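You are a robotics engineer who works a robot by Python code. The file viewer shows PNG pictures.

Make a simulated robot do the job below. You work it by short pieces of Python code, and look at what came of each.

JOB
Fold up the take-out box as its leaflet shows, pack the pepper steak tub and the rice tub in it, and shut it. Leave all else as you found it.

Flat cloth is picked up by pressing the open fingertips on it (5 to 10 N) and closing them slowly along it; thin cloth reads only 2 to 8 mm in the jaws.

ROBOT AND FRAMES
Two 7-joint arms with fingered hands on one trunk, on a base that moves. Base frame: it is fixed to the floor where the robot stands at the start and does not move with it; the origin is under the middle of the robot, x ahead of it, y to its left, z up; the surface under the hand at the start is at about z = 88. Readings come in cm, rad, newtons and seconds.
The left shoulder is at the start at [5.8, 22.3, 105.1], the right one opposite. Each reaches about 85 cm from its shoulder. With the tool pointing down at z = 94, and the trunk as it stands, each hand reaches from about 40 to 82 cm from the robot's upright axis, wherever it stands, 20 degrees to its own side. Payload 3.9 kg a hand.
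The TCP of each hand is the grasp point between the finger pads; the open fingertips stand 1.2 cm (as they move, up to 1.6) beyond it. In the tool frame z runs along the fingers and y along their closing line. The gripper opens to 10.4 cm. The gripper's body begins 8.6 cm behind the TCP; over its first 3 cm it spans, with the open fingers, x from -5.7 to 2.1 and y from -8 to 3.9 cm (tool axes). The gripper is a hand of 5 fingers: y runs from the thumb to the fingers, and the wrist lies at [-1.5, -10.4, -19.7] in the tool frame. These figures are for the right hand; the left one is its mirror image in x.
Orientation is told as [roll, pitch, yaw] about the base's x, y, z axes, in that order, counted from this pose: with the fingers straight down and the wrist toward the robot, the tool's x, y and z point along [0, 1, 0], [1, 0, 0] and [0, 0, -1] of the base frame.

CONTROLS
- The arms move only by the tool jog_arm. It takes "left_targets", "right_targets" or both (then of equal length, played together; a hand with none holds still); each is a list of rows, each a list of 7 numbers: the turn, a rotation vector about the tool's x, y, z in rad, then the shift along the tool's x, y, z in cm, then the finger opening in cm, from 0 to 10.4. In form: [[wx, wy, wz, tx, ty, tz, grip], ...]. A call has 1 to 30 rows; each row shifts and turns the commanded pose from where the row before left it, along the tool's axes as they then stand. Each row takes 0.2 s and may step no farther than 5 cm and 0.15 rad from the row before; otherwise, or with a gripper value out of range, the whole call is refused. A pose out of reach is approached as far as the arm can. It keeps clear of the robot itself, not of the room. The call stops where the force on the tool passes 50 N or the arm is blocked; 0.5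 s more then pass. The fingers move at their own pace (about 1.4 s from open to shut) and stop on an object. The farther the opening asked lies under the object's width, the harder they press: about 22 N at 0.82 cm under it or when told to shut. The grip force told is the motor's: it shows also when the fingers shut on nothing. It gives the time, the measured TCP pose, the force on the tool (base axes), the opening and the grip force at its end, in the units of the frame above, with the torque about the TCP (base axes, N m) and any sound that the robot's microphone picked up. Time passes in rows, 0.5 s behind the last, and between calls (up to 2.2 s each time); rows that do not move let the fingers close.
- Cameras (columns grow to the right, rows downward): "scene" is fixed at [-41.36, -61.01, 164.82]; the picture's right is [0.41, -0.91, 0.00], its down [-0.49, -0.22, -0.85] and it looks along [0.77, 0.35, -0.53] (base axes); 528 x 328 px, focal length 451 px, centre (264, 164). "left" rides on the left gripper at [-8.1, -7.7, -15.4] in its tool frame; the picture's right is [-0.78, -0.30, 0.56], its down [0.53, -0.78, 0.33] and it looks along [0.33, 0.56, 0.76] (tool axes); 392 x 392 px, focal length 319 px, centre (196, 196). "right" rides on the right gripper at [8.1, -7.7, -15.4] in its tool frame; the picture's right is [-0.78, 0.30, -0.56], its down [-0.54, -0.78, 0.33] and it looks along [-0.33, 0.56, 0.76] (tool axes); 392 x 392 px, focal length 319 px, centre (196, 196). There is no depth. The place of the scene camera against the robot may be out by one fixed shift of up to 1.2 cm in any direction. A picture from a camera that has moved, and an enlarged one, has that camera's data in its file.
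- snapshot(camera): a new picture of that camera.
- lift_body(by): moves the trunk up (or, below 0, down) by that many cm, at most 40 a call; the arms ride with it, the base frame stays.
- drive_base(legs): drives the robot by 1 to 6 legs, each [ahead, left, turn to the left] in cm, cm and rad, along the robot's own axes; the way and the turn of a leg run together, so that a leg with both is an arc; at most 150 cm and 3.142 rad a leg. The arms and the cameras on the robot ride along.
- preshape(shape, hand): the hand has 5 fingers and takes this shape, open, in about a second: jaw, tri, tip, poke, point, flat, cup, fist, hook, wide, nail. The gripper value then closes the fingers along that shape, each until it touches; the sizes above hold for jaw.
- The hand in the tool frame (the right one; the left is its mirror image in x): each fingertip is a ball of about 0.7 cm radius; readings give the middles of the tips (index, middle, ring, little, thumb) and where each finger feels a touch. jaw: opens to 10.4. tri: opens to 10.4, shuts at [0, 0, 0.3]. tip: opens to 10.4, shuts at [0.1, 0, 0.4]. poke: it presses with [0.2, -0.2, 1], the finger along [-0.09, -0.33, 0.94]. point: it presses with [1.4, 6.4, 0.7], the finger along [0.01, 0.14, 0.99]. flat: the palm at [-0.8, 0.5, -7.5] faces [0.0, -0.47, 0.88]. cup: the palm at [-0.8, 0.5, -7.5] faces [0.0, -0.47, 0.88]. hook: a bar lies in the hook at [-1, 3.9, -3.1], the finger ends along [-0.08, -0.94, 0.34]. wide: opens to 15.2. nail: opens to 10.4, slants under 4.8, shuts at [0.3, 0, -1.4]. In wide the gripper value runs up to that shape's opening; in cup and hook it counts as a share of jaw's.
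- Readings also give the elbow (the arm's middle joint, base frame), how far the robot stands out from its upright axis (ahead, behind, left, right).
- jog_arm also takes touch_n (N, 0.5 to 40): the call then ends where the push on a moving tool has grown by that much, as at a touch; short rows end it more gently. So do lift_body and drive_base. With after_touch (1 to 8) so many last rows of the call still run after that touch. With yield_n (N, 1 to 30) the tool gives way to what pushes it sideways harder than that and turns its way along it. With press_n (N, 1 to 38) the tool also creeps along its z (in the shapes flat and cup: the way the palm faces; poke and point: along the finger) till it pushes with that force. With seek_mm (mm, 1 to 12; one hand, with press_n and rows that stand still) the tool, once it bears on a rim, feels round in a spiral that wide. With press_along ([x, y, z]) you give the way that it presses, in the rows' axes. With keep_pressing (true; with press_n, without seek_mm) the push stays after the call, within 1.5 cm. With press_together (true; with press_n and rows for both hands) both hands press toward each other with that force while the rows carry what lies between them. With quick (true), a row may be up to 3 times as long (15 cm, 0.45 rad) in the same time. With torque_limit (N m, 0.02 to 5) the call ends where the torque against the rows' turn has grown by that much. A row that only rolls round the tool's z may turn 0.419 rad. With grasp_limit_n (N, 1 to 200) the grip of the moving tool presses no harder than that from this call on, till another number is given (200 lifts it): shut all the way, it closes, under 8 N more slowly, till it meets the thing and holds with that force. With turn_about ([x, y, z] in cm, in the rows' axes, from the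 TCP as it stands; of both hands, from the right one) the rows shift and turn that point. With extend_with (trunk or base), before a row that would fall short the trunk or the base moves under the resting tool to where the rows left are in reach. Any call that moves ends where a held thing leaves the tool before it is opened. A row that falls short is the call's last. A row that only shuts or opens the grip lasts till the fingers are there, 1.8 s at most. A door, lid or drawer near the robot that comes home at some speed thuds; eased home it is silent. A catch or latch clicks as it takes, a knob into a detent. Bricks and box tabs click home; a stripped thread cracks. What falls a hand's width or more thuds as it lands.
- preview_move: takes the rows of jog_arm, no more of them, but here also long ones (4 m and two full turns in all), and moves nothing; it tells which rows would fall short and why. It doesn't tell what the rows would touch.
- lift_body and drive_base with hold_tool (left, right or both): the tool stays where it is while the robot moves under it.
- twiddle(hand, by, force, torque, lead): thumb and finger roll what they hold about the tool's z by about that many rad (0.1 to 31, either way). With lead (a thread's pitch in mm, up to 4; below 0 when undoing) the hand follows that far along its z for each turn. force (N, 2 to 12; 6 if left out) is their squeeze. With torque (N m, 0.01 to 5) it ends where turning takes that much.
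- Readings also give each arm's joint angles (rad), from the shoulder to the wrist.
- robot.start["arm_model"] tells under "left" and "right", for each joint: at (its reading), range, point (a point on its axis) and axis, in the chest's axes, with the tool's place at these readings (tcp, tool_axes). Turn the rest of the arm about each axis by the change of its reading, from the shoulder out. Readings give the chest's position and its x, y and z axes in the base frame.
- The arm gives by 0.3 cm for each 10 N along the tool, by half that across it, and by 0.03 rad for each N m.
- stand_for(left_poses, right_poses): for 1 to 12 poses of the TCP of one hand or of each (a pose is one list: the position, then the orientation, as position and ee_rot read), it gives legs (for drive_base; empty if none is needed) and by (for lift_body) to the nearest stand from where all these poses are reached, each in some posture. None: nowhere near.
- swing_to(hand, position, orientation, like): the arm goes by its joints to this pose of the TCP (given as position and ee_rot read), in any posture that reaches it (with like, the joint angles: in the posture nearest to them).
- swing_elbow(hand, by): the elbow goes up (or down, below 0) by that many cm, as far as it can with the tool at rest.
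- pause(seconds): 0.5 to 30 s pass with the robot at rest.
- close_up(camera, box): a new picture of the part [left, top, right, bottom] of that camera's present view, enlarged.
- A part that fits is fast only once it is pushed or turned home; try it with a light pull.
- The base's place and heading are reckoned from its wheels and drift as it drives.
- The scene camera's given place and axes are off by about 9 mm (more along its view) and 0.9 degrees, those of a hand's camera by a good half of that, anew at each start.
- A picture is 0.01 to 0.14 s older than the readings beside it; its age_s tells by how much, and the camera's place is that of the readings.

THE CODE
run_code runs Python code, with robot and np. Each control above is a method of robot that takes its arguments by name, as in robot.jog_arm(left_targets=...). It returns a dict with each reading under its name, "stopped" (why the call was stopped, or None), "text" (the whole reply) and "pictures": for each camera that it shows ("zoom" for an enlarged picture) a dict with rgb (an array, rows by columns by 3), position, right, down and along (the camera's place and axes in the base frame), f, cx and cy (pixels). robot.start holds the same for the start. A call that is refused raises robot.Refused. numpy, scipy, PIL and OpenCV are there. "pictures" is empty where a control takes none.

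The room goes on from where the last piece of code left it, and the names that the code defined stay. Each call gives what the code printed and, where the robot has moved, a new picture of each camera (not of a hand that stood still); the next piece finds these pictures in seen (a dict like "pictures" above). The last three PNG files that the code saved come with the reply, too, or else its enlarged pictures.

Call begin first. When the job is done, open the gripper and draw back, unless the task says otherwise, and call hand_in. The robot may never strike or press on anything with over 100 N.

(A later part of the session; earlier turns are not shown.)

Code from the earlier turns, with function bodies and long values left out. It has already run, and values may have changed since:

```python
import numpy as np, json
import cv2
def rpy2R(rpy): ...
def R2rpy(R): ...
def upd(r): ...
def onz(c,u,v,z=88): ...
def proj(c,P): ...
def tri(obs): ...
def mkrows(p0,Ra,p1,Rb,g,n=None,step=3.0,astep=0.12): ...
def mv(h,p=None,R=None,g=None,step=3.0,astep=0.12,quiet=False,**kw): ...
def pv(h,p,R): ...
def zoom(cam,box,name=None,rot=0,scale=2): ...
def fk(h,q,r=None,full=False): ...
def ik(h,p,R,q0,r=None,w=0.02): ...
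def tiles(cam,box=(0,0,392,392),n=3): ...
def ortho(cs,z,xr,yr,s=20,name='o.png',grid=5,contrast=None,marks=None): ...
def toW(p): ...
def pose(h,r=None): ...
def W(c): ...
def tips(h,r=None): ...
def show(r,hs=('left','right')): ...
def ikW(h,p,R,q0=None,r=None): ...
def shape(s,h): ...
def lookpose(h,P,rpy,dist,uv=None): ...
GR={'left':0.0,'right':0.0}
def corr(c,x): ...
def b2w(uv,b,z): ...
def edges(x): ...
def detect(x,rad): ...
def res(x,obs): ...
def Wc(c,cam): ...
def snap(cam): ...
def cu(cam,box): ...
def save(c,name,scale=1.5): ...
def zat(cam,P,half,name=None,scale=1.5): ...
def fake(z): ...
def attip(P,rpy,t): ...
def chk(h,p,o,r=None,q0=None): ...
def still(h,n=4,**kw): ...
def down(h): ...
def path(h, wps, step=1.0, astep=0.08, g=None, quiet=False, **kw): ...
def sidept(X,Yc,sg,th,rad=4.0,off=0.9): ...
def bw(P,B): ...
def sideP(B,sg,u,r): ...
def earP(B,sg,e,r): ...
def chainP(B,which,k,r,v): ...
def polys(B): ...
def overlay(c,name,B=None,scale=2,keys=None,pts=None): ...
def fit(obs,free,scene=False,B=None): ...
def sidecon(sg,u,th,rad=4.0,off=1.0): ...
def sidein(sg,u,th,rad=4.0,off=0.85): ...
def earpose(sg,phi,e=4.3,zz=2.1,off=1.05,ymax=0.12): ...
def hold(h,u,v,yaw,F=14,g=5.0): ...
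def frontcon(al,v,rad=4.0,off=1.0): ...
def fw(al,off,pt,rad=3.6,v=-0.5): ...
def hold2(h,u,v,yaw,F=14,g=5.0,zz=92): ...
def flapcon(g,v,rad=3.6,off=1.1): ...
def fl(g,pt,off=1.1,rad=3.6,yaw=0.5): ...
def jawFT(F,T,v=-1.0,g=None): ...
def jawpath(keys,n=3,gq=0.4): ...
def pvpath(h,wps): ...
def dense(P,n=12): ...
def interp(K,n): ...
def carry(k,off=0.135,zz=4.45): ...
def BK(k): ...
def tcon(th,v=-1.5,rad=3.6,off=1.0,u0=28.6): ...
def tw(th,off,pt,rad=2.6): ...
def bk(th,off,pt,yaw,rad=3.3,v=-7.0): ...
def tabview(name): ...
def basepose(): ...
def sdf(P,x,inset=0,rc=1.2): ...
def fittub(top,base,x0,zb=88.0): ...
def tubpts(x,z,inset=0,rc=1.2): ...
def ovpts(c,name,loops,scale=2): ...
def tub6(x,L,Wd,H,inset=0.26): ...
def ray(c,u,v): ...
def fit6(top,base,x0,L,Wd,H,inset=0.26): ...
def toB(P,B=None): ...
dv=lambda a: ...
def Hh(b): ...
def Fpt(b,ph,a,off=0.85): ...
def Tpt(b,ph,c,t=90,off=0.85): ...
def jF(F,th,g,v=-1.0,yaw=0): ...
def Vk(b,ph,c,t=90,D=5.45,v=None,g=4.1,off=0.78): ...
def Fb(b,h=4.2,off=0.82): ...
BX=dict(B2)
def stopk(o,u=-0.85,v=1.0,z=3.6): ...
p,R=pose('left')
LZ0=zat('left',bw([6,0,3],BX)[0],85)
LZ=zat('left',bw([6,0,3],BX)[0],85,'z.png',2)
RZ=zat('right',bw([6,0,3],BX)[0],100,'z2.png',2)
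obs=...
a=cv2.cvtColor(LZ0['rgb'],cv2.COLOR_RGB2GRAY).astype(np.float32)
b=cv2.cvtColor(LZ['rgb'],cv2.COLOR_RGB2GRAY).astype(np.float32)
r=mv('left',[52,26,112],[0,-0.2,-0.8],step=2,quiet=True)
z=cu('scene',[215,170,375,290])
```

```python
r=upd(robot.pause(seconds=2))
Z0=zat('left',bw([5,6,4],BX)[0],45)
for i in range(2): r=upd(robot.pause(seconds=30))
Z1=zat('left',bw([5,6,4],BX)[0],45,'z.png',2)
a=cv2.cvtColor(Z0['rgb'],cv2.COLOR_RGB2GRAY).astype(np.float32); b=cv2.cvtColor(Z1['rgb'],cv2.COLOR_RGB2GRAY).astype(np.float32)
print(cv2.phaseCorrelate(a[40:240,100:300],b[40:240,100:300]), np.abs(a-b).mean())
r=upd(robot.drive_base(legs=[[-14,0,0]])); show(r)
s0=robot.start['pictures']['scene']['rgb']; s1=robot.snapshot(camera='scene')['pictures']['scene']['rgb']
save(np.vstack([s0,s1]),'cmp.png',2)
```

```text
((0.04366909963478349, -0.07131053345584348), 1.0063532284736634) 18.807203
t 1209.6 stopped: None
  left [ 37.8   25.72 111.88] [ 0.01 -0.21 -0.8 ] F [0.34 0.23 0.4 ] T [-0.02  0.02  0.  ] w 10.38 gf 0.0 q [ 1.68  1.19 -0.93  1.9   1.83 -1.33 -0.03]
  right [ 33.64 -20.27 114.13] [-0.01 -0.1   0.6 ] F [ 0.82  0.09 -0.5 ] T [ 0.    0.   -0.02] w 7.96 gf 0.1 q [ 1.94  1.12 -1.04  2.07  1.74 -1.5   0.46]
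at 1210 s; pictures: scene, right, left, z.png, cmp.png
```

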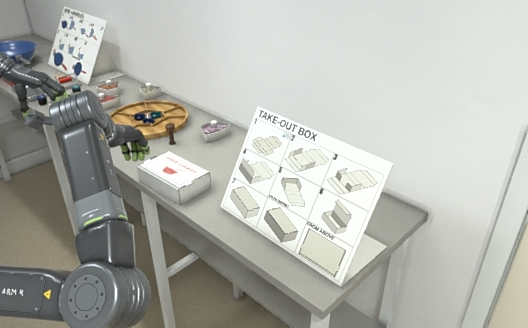

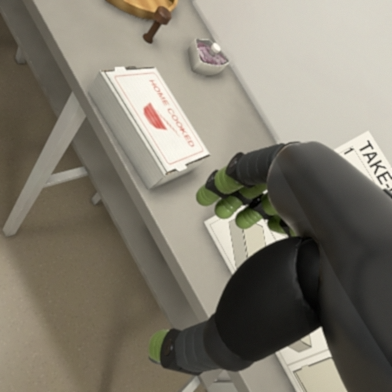

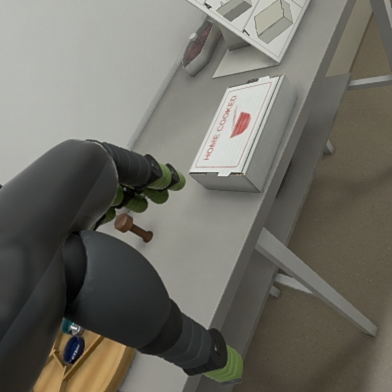

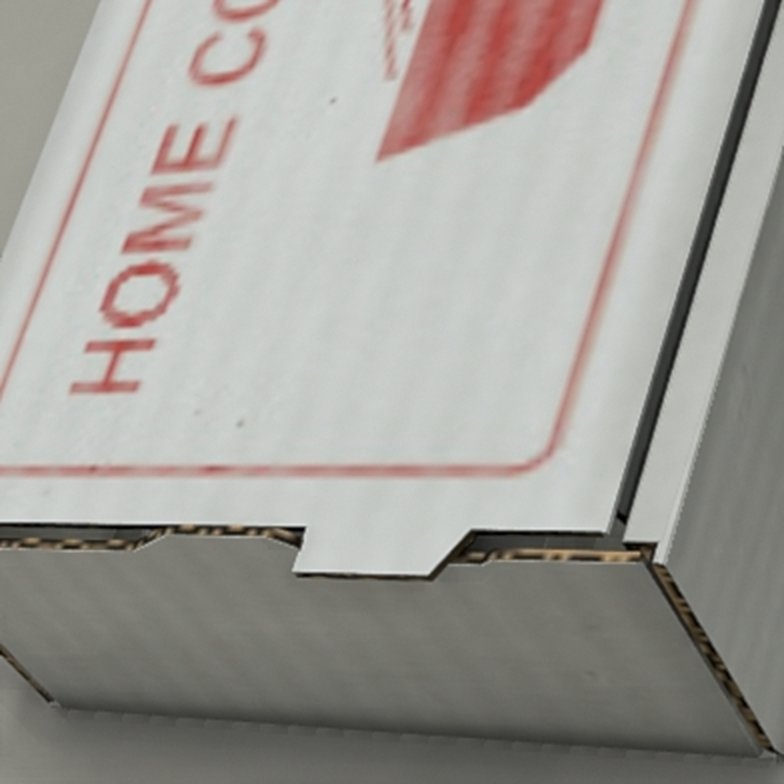

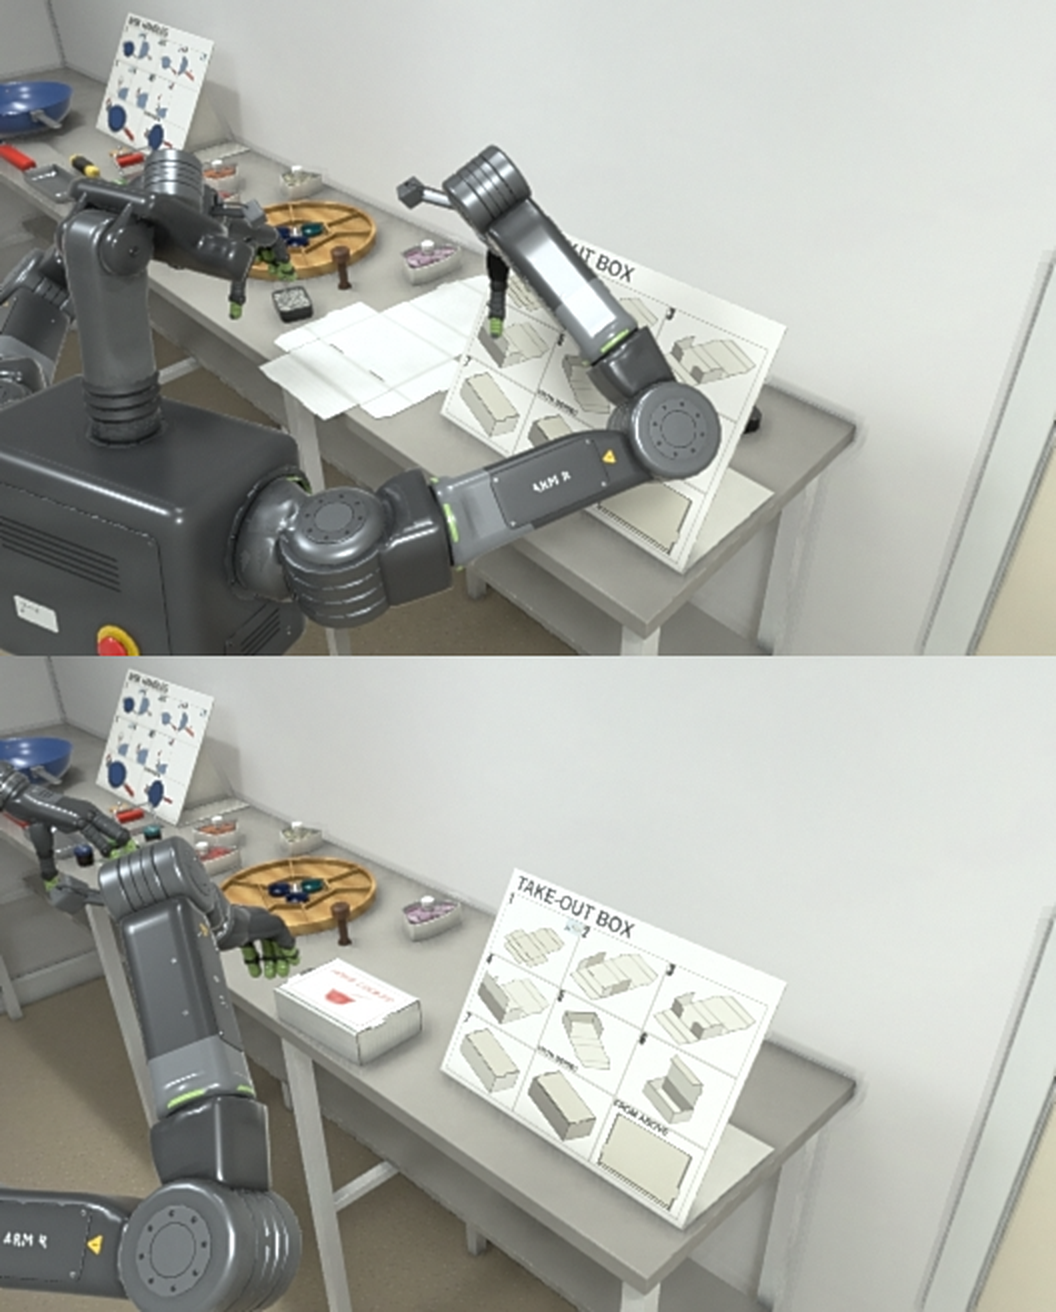

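```python
GR['right']=10.4; GR['left']=10.4
r=upd(robot.jog_arm(left_targets=[[0,0,0,0,0,0,10.4]]*4,right_targets=[[0,0,0,0,0,0,10.4]]*4)); show(r)
z=cu('scene',[120,135,230,215]); save(z,'z.png',1.5)
```

```text
t 1211.0 stopped: None
  left [ 38.05  25.91 111.86] [ 0.   -0.21 -0.8 ] F [ 0.69 -0.7  -0.5 ] T [-0.    0.01 -0.01] w 10.38 gf 0.0 q [ 1.68  1.19 -0.93  1.9   1.83 -1.33 -0.03]
  right [ 33.76 -20.3  114.16] [-0.01 -0.1   0.6 ] F [-0.53 -0.3   0.  ] T [ 0.    0.02 -0.01] w 9.75 gf 0.0 q [ 1.94  1.12 -1.04  2.07  1.74 -1.5   0.46]
  >> left_mean force: [0.16, 0.04, -0.09]
  >> right_mean force: [0.17, 0.35, -0.11]
at 1211 s; pictures: scene, right, z.png
```

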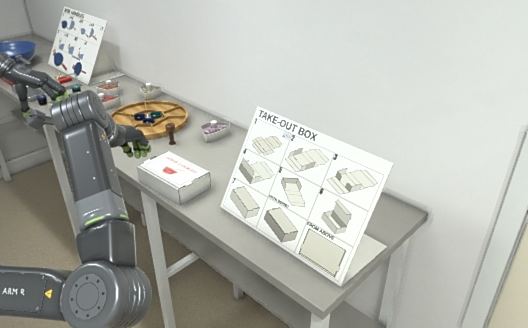

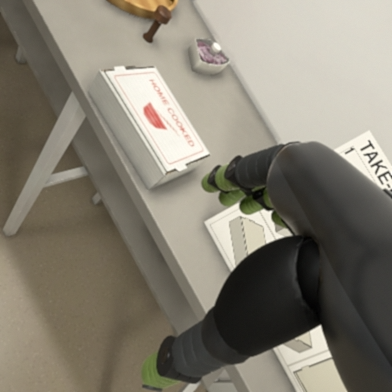

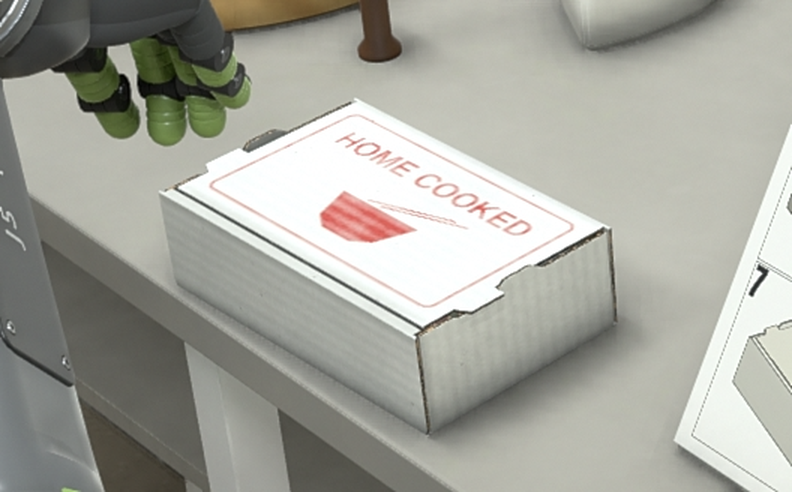

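Request:
hand_in()

```text
Handed in.
```

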